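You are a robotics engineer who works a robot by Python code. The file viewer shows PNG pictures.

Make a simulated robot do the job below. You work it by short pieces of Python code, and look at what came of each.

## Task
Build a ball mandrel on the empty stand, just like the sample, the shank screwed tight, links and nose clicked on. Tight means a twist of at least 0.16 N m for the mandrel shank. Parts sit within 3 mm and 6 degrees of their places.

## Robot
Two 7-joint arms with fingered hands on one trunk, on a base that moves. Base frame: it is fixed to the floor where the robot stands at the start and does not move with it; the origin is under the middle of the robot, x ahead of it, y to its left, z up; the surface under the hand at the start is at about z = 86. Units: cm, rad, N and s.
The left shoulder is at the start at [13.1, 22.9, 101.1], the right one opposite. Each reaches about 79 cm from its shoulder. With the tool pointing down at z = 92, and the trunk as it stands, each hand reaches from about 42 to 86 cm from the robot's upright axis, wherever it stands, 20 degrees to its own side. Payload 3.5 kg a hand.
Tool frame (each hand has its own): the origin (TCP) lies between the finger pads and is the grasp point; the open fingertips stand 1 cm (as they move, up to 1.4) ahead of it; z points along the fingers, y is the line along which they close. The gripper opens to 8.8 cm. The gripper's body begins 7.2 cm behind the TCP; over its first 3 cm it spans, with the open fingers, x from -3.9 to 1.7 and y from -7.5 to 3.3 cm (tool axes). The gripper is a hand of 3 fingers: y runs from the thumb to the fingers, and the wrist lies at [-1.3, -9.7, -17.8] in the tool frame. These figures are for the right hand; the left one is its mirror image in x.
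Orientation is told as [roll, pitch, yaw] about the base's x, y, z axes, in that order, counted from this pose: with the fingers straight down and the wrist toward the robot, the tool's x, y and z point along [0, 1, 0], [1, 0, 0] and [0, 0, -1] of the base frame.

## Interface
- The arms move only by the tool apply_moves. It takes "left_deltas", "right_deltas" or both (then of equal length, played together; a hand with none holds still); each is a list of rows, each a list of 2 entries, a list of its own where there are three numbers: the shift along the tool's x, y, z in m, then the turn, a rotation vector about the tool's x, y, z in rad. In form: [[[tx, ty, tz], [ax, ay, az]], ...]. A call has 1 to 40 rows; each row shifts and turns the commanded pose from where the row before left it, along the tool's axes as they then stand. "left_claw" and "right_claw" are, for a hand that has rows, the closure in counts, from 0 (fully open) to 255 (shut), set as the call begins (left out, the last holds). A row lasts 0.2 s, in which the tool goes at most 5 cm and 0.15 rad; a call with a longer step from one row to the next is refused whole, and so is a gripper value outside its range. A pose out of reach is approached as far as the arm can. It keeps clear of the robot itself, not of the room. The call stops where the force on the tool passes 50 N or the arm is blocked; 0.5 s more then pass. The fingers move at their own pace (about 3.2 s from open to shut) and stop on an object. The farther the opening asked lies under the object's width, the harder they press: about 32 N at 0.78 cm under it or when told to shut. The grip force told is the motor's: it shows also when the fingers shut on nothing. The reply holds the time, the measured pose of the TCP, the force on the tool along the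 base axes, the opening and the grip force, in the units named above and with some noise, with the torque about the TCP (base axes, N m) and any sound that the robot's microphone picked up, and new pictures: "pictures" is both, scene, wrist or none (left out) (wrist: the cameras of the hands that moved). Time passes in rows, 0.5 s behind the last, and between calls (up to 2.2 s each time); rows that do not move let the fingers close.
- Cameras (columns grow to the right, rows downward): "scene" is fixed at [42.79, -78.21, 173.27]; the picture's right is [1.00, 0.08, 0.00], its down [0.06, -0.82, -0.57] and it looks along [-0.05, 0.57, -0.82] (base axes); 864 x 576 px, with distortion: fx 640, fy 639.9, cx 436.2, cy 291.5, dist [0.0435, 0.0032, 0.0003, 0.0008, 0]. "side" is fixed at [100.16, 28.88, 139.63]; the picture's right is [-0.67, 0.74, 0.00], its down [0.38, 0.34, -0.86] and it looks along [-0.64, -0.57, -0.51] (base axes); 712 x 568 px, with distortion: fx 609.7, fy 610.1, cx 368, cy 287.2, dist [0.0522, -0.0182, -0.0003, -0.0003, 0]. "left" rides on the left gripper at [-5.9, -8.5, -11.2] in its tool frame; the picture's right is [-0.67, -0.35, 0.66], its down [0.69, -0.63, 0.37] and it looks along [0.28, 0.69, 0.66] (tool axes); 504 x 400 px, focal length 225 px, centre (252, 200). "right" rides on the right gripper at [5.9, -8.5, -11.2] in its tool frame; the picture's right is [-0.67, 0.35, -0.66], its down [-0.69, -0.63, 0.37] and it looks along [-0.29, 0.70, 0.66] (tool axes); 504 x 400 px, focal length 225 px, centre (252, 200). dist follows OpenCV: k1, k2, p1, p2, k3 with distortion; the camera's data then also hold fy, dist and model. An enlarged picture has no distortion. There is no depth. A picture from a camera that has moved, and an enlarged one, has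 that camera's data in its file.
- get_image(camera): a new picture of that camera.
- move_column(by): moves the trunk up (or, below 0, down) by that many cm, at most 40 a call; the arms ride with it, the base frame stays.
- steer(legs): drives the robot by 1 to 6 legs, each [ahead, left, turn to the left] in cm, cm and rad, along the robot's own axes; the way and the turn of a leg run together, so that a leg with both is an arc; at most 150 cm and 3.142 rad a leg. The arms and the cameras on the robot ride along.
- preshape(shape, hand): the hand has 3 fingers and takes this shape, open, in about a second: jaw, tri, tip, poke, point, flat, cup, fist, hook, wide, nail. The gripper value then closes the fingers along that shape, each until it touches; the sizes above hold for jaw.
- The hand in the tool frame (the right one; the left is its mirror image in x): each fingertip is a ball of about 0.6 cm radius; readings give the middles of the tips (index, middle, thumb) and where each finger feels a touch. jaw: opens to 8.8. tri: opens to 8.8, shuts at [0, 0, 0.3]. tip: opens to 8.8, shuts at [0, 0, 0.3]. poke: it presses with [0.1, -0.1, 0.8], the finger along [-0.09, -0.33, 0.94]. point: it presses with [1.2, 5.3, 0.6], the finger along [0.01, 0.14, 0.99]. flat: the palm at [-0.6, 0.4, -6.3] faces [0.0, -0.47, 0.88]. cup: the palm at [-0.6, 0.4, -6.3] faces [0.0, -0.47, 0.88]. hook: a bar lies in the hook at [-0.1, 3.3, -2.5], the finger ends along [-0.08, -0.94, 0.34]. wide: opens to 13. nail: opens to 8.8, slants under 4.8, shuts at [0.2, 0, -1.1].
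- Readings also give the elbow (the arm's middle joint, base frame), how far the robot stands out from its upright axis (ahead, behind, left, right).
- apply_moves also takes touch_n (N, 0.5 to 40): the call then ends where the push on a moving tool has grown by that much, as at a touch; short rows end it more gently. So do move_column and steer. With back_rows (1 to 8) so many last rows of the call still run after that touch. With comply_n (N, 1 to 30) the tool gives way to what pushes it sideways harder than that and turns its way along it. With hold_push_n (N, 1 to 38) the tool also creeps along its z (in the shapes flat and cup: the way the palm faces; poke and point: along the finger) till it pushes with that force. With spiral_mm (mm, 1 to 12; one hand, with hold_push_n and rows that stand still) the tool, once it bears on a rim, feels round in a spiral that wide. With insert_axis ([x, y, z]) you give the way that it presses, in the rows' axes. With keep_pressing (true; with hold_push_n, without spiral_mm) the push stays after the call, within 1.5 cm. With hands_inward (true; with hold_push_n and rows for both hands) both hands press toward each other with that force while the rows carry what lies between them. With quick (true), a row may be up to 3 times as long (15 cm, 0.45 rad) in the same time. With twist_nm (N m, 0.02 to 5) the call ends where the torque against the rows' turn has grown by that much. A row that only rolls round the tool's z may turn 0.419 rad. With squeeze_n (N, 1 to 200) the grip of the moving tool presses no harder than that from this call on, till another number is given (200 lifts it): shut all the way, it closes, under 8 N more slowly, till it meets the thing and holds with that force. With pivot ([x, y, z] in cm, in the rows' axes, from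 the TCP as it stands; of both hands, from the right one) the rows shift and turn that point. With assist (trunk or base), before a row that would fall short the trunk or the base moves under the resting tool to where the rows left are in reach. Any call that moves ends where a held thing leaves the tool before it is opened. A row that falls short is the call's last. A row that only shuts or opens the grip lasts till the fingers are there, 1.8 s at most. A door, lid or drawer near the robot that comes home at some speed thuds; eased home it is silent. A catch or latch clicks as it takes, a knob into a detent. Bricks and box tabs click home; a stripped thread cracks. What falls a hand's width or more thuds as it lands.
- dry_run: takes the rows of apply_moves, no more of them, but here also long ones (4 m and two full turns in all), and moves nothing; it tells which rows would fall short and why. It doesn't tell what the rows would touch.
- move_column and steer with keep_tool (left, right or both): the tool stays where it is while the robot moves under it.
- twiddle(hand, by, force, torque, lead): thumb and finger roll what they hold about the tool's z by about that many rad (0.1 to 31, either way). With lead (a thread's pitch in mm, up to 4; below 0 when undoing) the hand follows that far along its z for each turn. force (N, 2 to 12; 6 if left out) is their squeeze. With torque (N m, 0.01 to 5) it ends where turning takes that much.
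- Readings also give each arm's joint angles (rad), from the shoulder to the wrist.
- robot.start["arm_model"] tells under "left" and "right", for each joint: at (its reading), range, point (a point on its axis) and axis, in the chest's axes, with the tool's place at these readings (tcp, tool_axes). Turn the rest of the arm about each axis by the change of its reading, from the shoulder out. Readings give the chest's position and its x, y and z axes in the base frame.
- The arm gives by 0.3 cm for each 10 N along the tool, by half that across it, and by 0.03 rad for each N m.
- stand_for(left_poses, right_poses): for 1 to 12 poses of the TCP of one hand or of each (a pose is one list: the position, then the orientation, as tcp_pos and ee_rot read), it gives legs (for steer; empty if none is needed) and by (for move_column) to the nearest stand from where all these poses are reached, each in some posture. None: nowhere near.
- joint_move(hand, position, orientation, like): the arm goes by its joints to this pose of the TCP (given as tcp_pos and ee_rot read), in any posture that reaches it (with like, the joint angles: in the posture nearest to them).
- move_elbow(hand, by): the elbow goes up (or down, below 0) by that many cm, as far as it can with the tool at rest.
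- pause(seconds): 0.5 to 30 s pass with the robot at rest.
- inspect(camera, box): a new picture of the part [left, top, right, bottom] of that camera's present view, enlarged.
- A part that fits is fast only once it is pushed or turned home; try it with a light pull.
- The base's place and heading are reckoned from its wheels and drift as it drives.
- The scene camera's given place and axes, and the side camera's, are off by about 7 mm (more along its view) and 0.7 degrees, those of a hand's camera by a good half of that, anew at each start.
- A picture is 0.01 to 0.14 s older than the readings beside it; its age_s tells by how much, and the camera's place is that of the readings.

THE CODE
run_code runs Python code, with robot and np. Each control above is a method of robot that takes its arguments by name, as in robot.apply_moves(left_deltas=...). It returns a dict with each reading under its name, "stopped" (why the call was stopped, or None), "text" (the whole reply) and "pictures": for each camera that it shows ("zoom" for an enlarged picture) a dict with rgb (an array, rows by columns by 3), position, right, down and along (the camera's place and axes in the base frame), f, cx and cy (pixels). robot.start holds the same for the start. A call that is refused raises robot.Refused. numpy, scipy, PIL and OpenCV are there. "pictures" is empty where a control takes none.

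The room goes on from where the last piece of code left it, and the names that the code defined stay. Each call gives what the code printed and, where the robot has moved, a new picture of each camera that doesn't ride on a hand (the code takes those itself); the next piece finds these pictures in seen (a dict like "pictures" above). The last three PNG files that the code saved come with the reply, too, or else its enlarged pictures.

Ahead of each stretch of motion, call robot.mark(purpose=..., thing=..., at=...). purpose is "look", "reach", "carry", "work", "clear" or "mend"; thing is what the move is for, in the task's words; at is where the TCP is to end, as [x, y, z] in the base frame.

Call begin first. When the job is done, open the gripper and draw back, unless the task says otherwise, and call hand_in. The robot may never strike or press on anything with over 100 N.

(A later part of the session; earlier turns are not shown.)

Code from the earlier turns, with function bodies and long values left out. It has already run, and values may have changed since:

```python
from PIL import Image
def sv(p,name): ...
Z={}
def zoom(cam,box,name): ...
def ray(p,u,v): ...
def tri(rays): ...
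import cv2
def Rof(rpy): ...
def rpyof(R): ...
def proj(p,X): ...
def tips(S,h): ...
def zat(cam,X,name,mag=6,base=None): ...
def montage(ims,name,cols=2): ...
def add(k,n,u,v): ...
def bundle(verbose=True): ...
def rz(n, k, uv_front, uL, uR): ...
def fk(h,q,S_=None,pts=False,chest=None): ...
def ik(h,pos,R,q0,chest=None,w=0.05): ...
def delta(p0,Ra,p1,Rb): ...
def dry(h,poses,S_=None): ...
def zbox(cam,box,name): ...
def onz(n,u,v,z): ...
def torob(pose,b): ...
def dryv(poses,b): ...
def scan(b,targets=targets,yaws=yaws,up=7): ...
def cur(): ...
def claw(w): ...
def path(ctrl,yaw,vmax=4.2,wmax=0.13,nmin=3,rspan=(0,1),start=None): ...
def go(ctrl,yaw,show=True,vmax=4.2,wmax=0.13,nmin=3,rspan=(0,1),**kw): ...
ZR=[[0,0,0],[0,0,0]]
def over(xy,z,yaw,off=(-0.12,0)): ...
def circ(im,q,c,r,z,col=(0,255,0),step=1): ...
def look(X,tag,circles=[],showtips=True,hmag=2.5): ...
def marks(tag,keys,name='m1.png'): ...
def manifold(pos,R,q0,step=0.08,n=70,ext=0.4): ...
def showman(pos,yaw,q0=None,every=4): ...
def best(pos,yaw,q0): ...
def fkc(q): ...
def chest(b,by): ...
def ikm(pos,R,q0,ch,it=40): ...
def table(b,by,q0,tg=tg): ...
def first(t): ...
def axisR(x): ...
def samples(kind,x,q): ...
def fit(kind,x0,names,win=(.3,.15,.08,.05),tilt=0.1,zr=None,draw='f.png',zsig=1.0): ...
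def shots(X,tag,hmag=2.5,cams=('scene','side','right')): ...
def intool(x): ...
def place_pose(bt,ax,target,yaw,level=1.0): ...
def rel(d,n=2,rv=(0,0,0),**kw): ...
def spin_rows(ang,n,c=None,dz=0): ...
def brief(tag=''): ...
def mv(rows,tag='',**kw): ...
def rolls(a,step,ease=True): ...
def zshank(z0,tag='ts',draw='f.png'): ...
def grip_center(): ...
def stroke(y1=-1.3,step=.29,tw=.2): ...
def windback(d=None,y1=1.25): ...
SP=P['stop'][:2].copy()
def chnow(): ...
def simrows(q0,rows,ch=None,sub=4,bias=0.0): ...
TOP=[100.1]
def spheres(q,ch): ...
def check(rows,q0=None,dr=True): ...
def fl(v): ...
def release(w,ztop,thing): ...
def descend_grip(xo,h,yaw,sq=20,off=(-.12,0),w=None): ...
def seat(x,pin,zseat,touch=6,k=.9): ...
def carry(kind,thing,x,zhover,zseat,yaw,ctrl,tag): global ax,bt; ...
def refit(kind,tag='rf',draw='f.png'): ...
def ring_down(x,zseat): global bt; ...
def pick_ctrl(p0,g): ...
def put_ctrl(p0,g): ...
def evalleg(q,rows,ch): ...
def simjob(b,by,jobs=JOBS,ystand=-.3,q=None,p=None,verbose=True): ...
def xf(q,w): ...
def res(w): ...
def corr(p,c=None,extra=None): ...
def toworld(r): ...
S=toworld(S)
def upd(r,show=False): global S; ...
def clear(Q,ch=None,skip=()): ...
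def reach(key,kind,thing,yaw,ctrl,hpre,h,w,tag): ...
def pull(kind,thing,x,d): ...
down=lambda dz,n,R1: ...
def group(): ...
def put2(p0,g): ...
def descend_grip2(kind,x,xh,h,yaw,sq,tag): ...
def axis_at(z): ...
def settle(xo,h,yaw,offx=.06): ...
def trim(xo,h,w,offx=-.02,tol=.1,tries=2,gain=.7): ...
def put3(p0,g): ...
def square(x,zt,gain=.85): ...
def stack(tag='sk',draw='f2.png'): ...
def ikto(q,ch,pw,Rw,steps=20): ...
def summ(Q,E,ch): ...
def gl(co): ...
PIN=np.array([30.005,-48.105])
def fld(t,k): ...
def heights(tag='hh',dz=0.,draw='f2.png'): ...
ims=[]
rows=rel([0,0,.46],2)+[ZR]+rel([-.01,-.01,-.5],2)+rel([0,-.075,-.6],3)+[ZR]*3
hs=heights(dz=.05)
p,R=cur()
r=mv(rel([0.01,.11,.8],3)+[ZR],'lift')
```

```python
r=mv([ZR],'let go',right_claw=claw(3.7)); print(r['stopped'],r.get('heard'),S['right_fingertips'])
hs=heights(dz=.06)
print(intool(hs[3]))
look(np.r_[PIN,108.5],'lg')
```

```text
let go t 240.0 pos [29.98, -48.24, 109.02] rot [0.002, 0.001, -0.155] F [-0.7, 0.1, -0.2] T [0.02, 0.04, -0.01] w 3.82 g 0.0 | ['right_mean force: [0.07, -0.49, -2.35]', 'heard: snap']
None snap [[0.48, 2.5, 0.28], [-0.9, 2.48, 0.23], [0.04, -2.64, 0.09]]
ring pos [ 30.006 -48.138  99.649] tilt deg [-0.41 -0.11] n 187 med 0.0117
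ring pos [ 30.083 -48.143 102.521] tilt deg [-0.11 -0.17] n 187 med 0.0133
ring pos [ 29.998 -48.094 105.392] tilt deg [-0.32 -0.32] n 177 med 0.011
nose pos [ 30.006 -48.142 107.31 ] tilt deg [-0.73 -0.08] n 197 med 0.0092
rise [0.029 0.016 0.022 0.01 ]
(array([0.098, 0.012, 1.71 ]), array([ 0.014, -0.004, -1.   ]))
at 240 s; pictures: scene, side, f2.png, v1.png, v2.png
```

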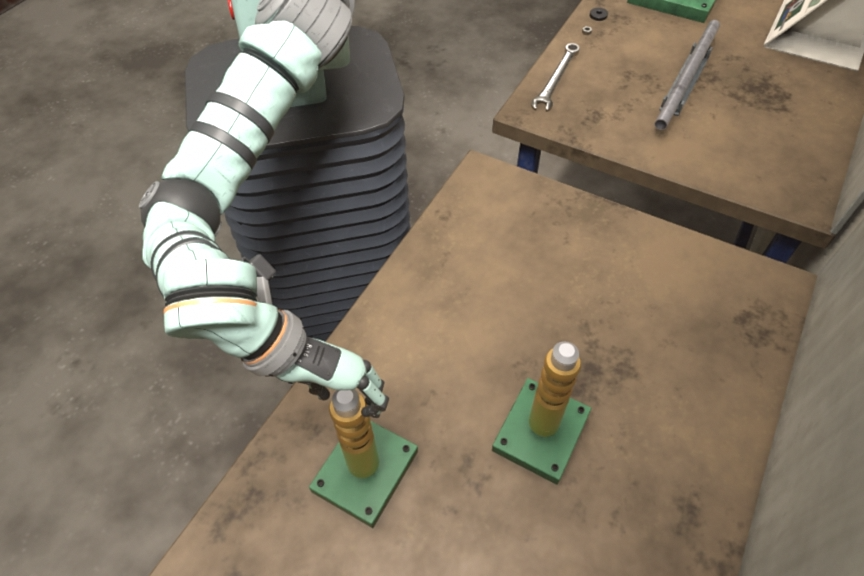

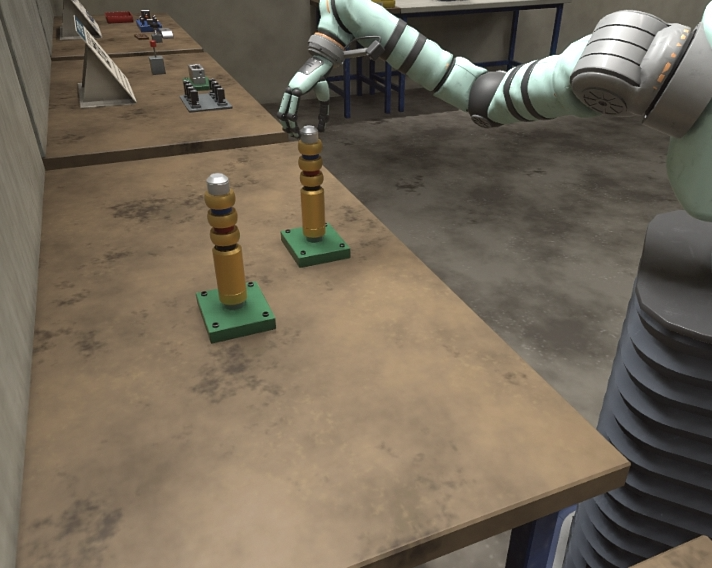

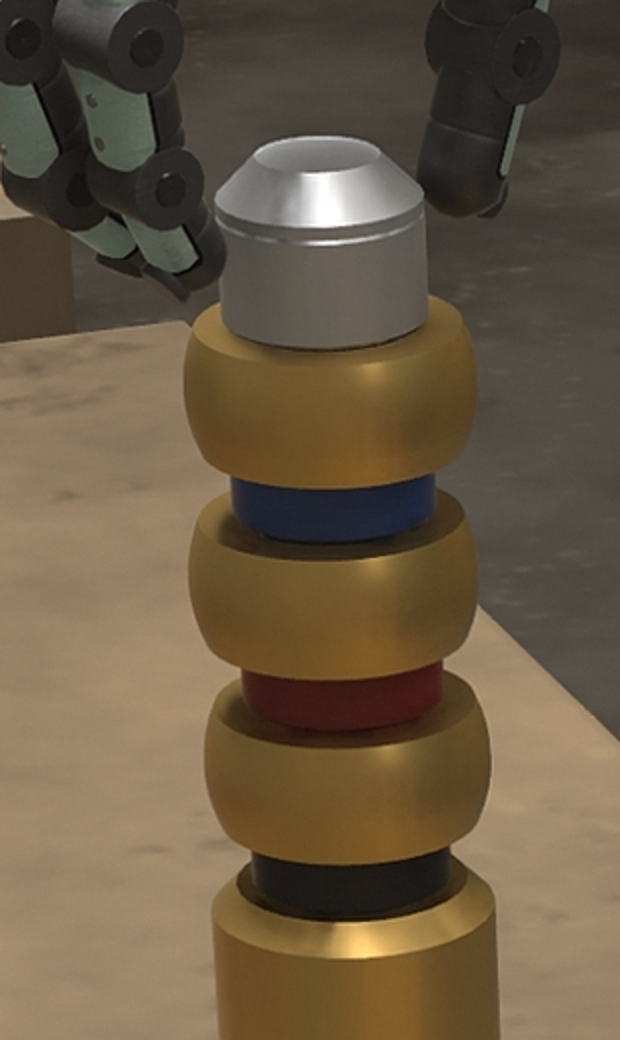

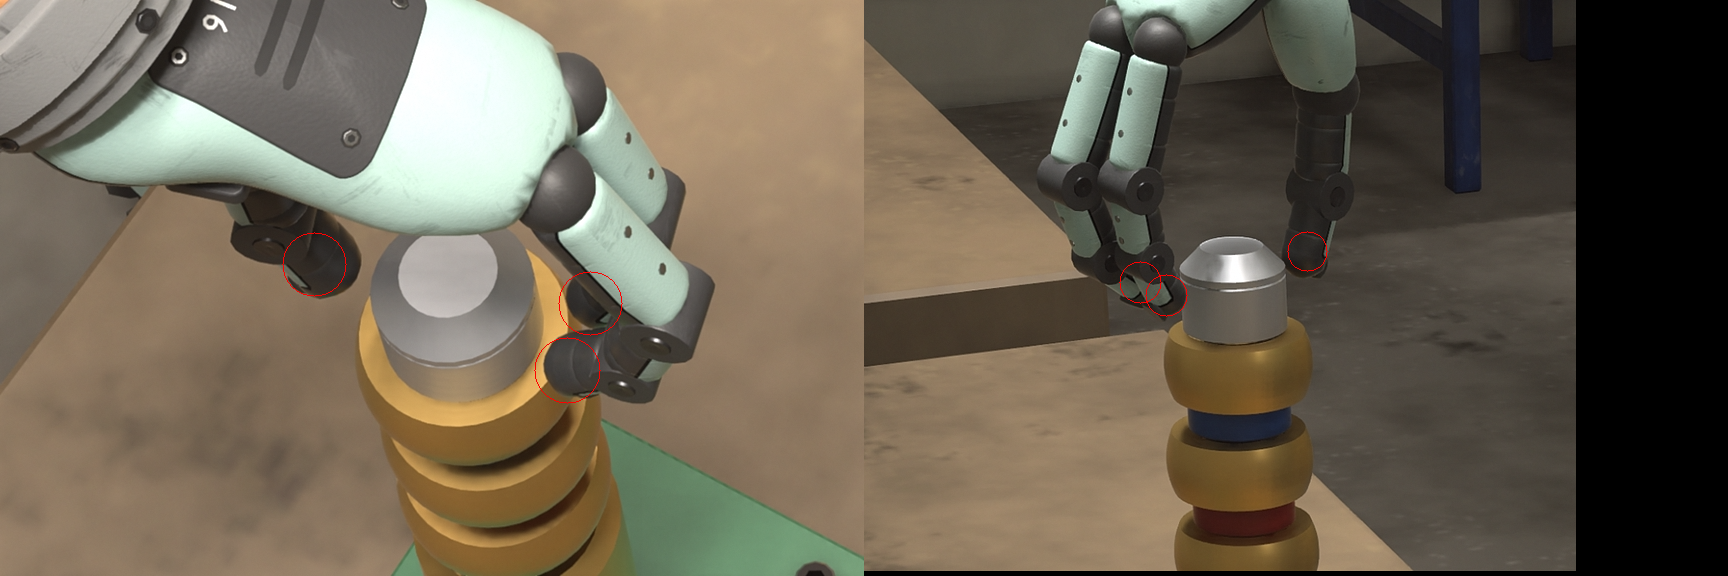

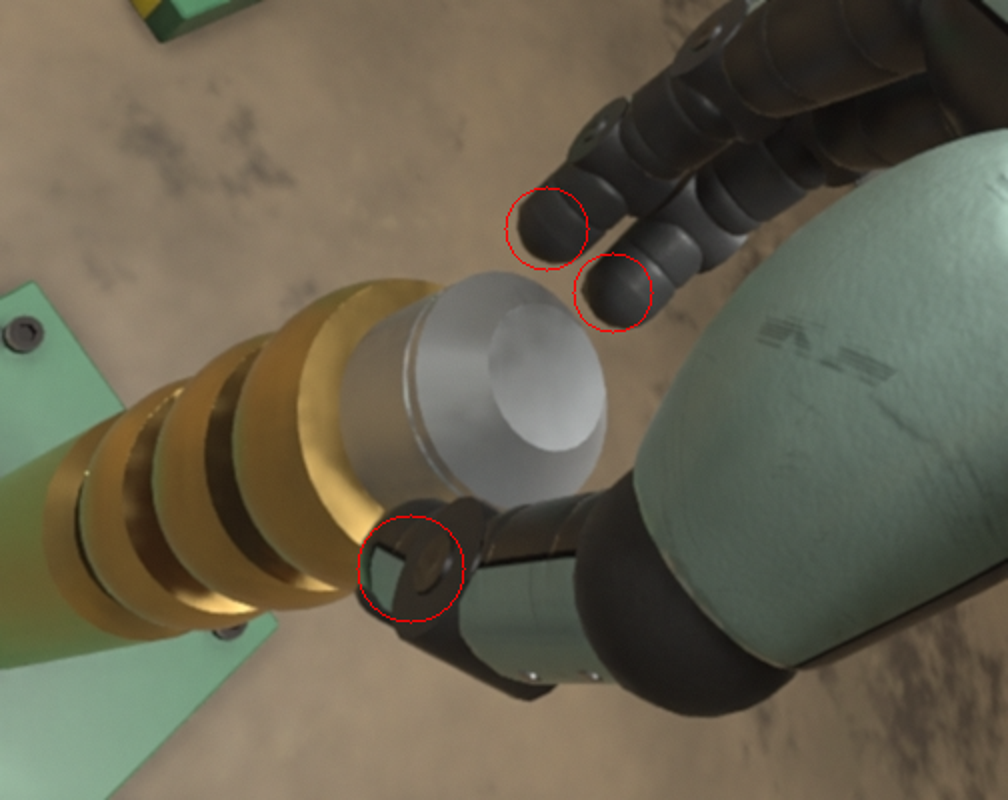

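```python
p,R=cur(); TOP[0]=109.65
end=p+[0,6,13]
rows=path([p+[0,0,8],end],R,vmax=3.5)
check(rows)
t=robot.dry_run(right_deltas=rows)['text']; assert t.startswith('every'),t
robot.mark(purpose='clear',thing='nose',at=fl(end))
r=mv(rows,'clear',right_claw=0); print(r['stopped'],r.get('heard'))
hs=heights()
nm=shots(axis_at(94.),'fs',cams=('scene','side')); xs_=fit('shank',axis_at(89.6),nm,draw=None)
nm=shots(np.r_[SP,104.],'fsm',cams=('scene','side'))
ss=[fit(k_,np.r_[SP,z_],nm,draw=None,tilt=.02) for k_,z_ in [('ring',99.64),('ring',102.52),('ring',105.4),('nose',107.33)]]
nm=shots(np.r_[SP,94.],'fsl',cams=('scene','side')); xss=fit('shank',np.r_[SP,89.6],nm,draw=None)
print('build ',np.round([xs_[2]]+[v[2] for v in hs],2)); print('sample',np.round([xss[2]]+[v[2] for v in ss],2))
ia=zat('side',axis_at(98),'fa',mag=3.6)['rgb']; ib=zat('side',np.r_[SP,98],'fb',mag=3.0)['rgb']
Image.fromarray(np.hstack([cv2.resize(i_[:,180:530],(700,1136),interpolation=cv2.INTER_CUBIC) for i_ in (ib,ia)])).save('cmp.png')
```

```text
n 7 q [-1.15  0.85  1.79  1.68  2.41 -2.01  0.33] err 0.00 margin 0.00 end 0.00 dq 0.07 elbow [  3. -27. 122.] {'build': (8.1, 'wrist', 0), 'sample': (27.1, 'wrist', 0), 'table': (24.3, 'upper', 0)}
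   every row is in reach
clear t 241.9 pos [30.0, -42.38, 122.31] rot [0.002, 0.001, -0.157] F [0.1, 0.1, 0.0] T [-0.02, -0.03, 0.0] w 8.26 g 0.0 | []
None None
ring pos [ 30.016 -48.132  99.624] tilt deg [-0.71 -0.84] n 187 med 0.0095
ring pos [ 30.079 -48.145 102.519] tilt deg [-0.12 -0.19] n 194 med 0.0145
ring pos [ 29.982 -48.097 105.392] tilt deg [-0.38  0.04] n 188 med 0.0114
nose pos [ 30.007 -48.134 107.307] tilt deg [-0.71 -0.14] n 201 med 0.0079
rise [0.004 0.014 0.022 0.007]
shank pos [ 30.003 -48.199  89.611] tilt deg [-0.36  0.05] n 380 med 0.0143
ring pos [ 54.356 -40.733  99.678] tilt deg [-0.16 -0.33] n 173 med 0.0117
ring pos [ 54.351 -40.727 102.565] tilt deg [-0.26 -0.05] n 174 med 0.0109
ring pos [ 54.35  -40.718 105.439] tilt deg [-0.32 -0.13] n 171 med 0.0102
nose pos [ 54.349 -40.709 107.351] tilt deg [-0.27 -0.02] n 204 med 0.0058
shank pos [ 54.358 -40.744  89.637] tilt deg [-0.1  -0.04] n 392 med 0.0102
build  [ 89.61  99.62 102.52 105.39 107.31]
sample [ 89.64  99.68 102.56 105.44 107.35]
at 242 s; pictures: scene, side, f2.png, cmp.png
```

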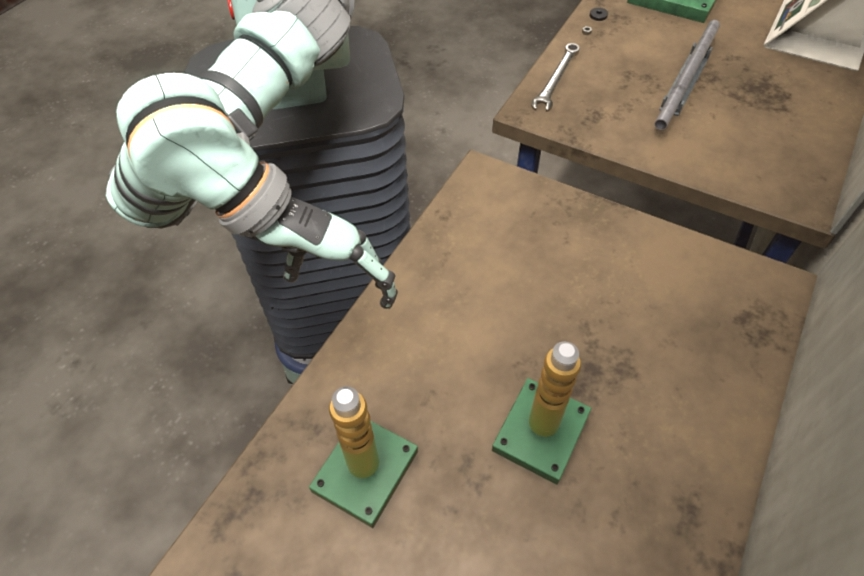

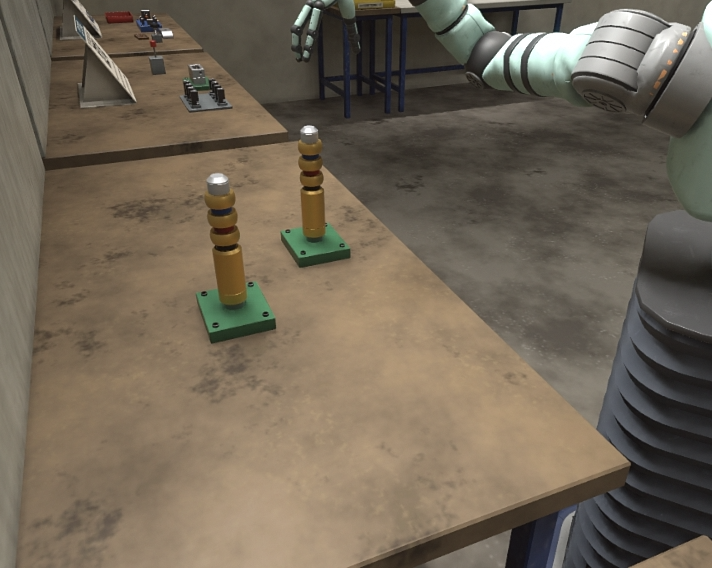

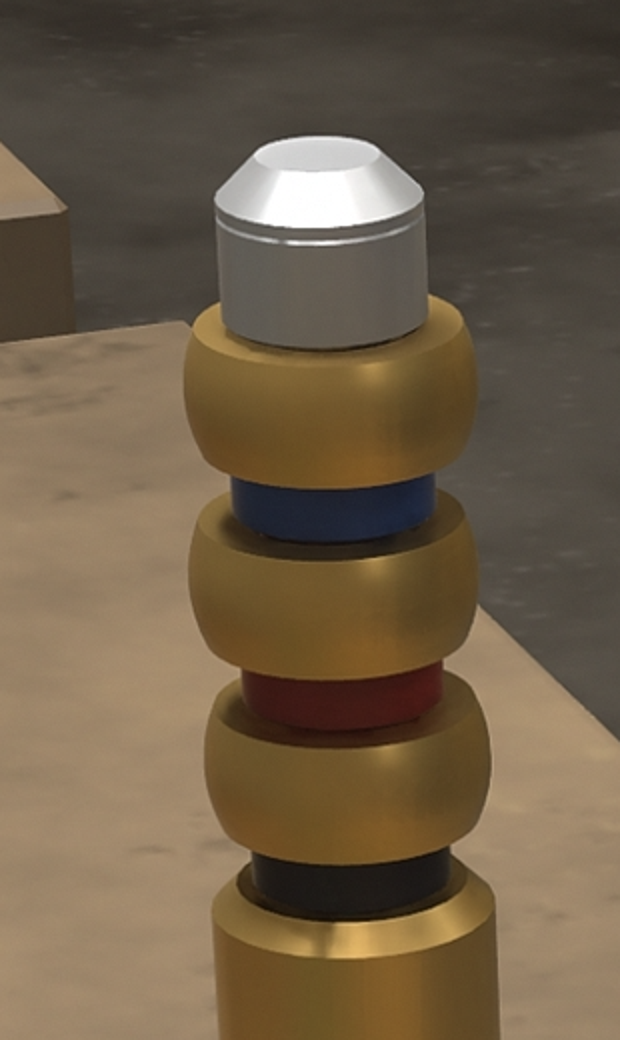

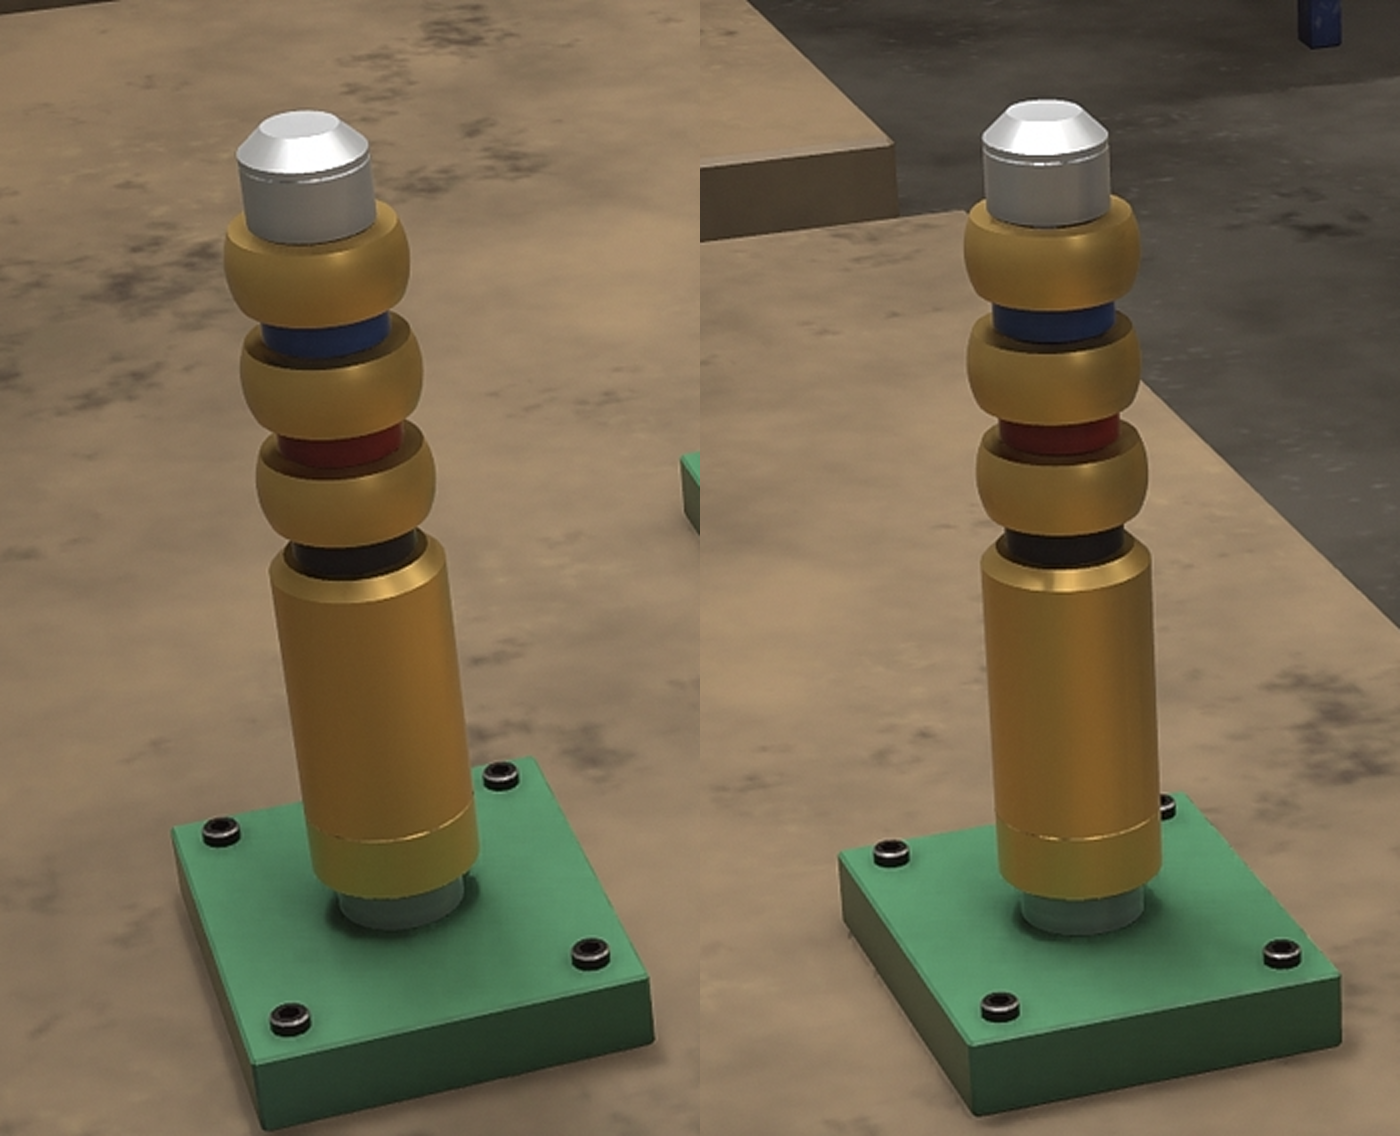

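```python
ims=[]
for cam in ['scene','side']:
    a0=robot.start['pictures'][cam]['rgb']; a1=robot.get_image(camera=cam)['pictures'][cam]['rgb']
    d_=np.abs(cv2.GaussianBlur(a0,(0,0),1.2).astype(float)*a1.mean()/a0.mean()-cv2.GaussianBlur(a1,(0,0),1.2)).max(2)
    row=np.hstack([a0,a1,np.repeat(np.clip(d_*4,0,255).astype(np.uint8)[...,None],3,2)])
    ims.append(cv2.resize(row,(1950,int(row.shape[0]*1950/row.shape[1]))))
Image.fromarray(np.vstack(ims)).save('diff.png')
try: fit('shank',np.r_[SP,89.6],['smp_scene','smp_side'],draw=None)
except Exception as ex: print('n/a',ex)
```

```text
shank pos [ 54.36  -40.745  89.639] tilt deg [-0.11 -0.05] n 396 med 0.0105
at 242 s; pictures: diff.png
```

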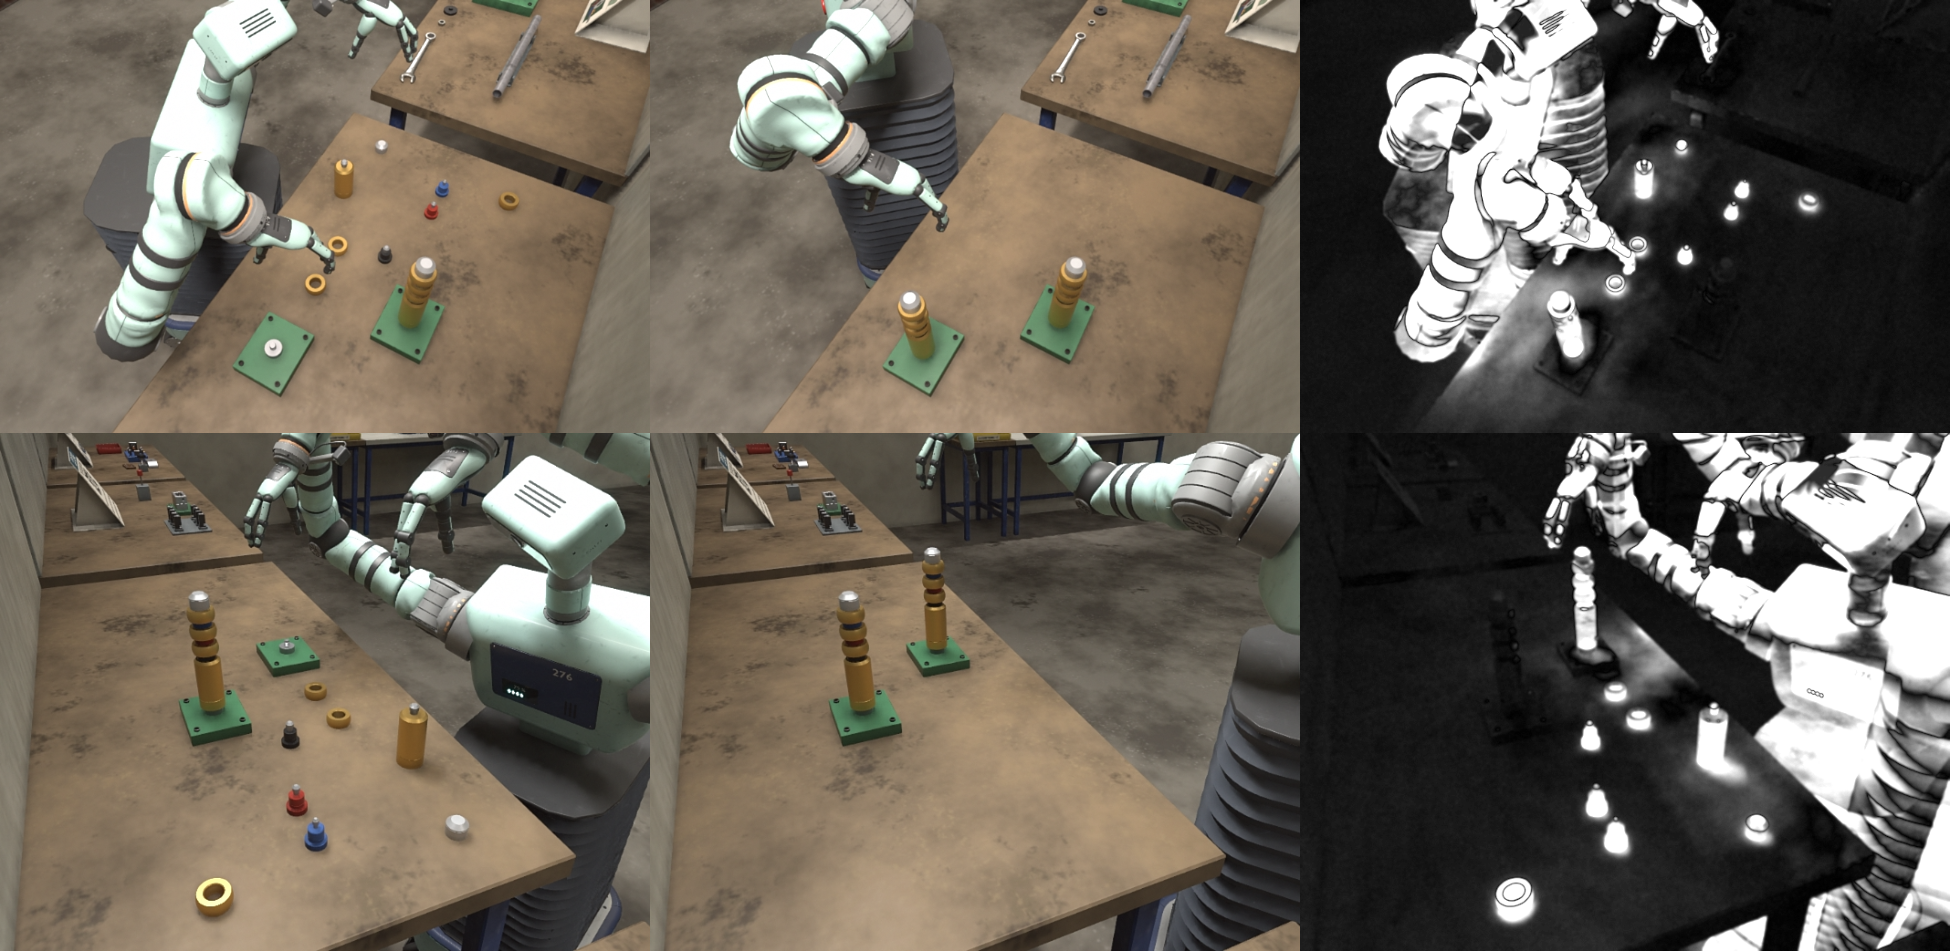

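Request:
hand_in()

```text
Handed in.
```

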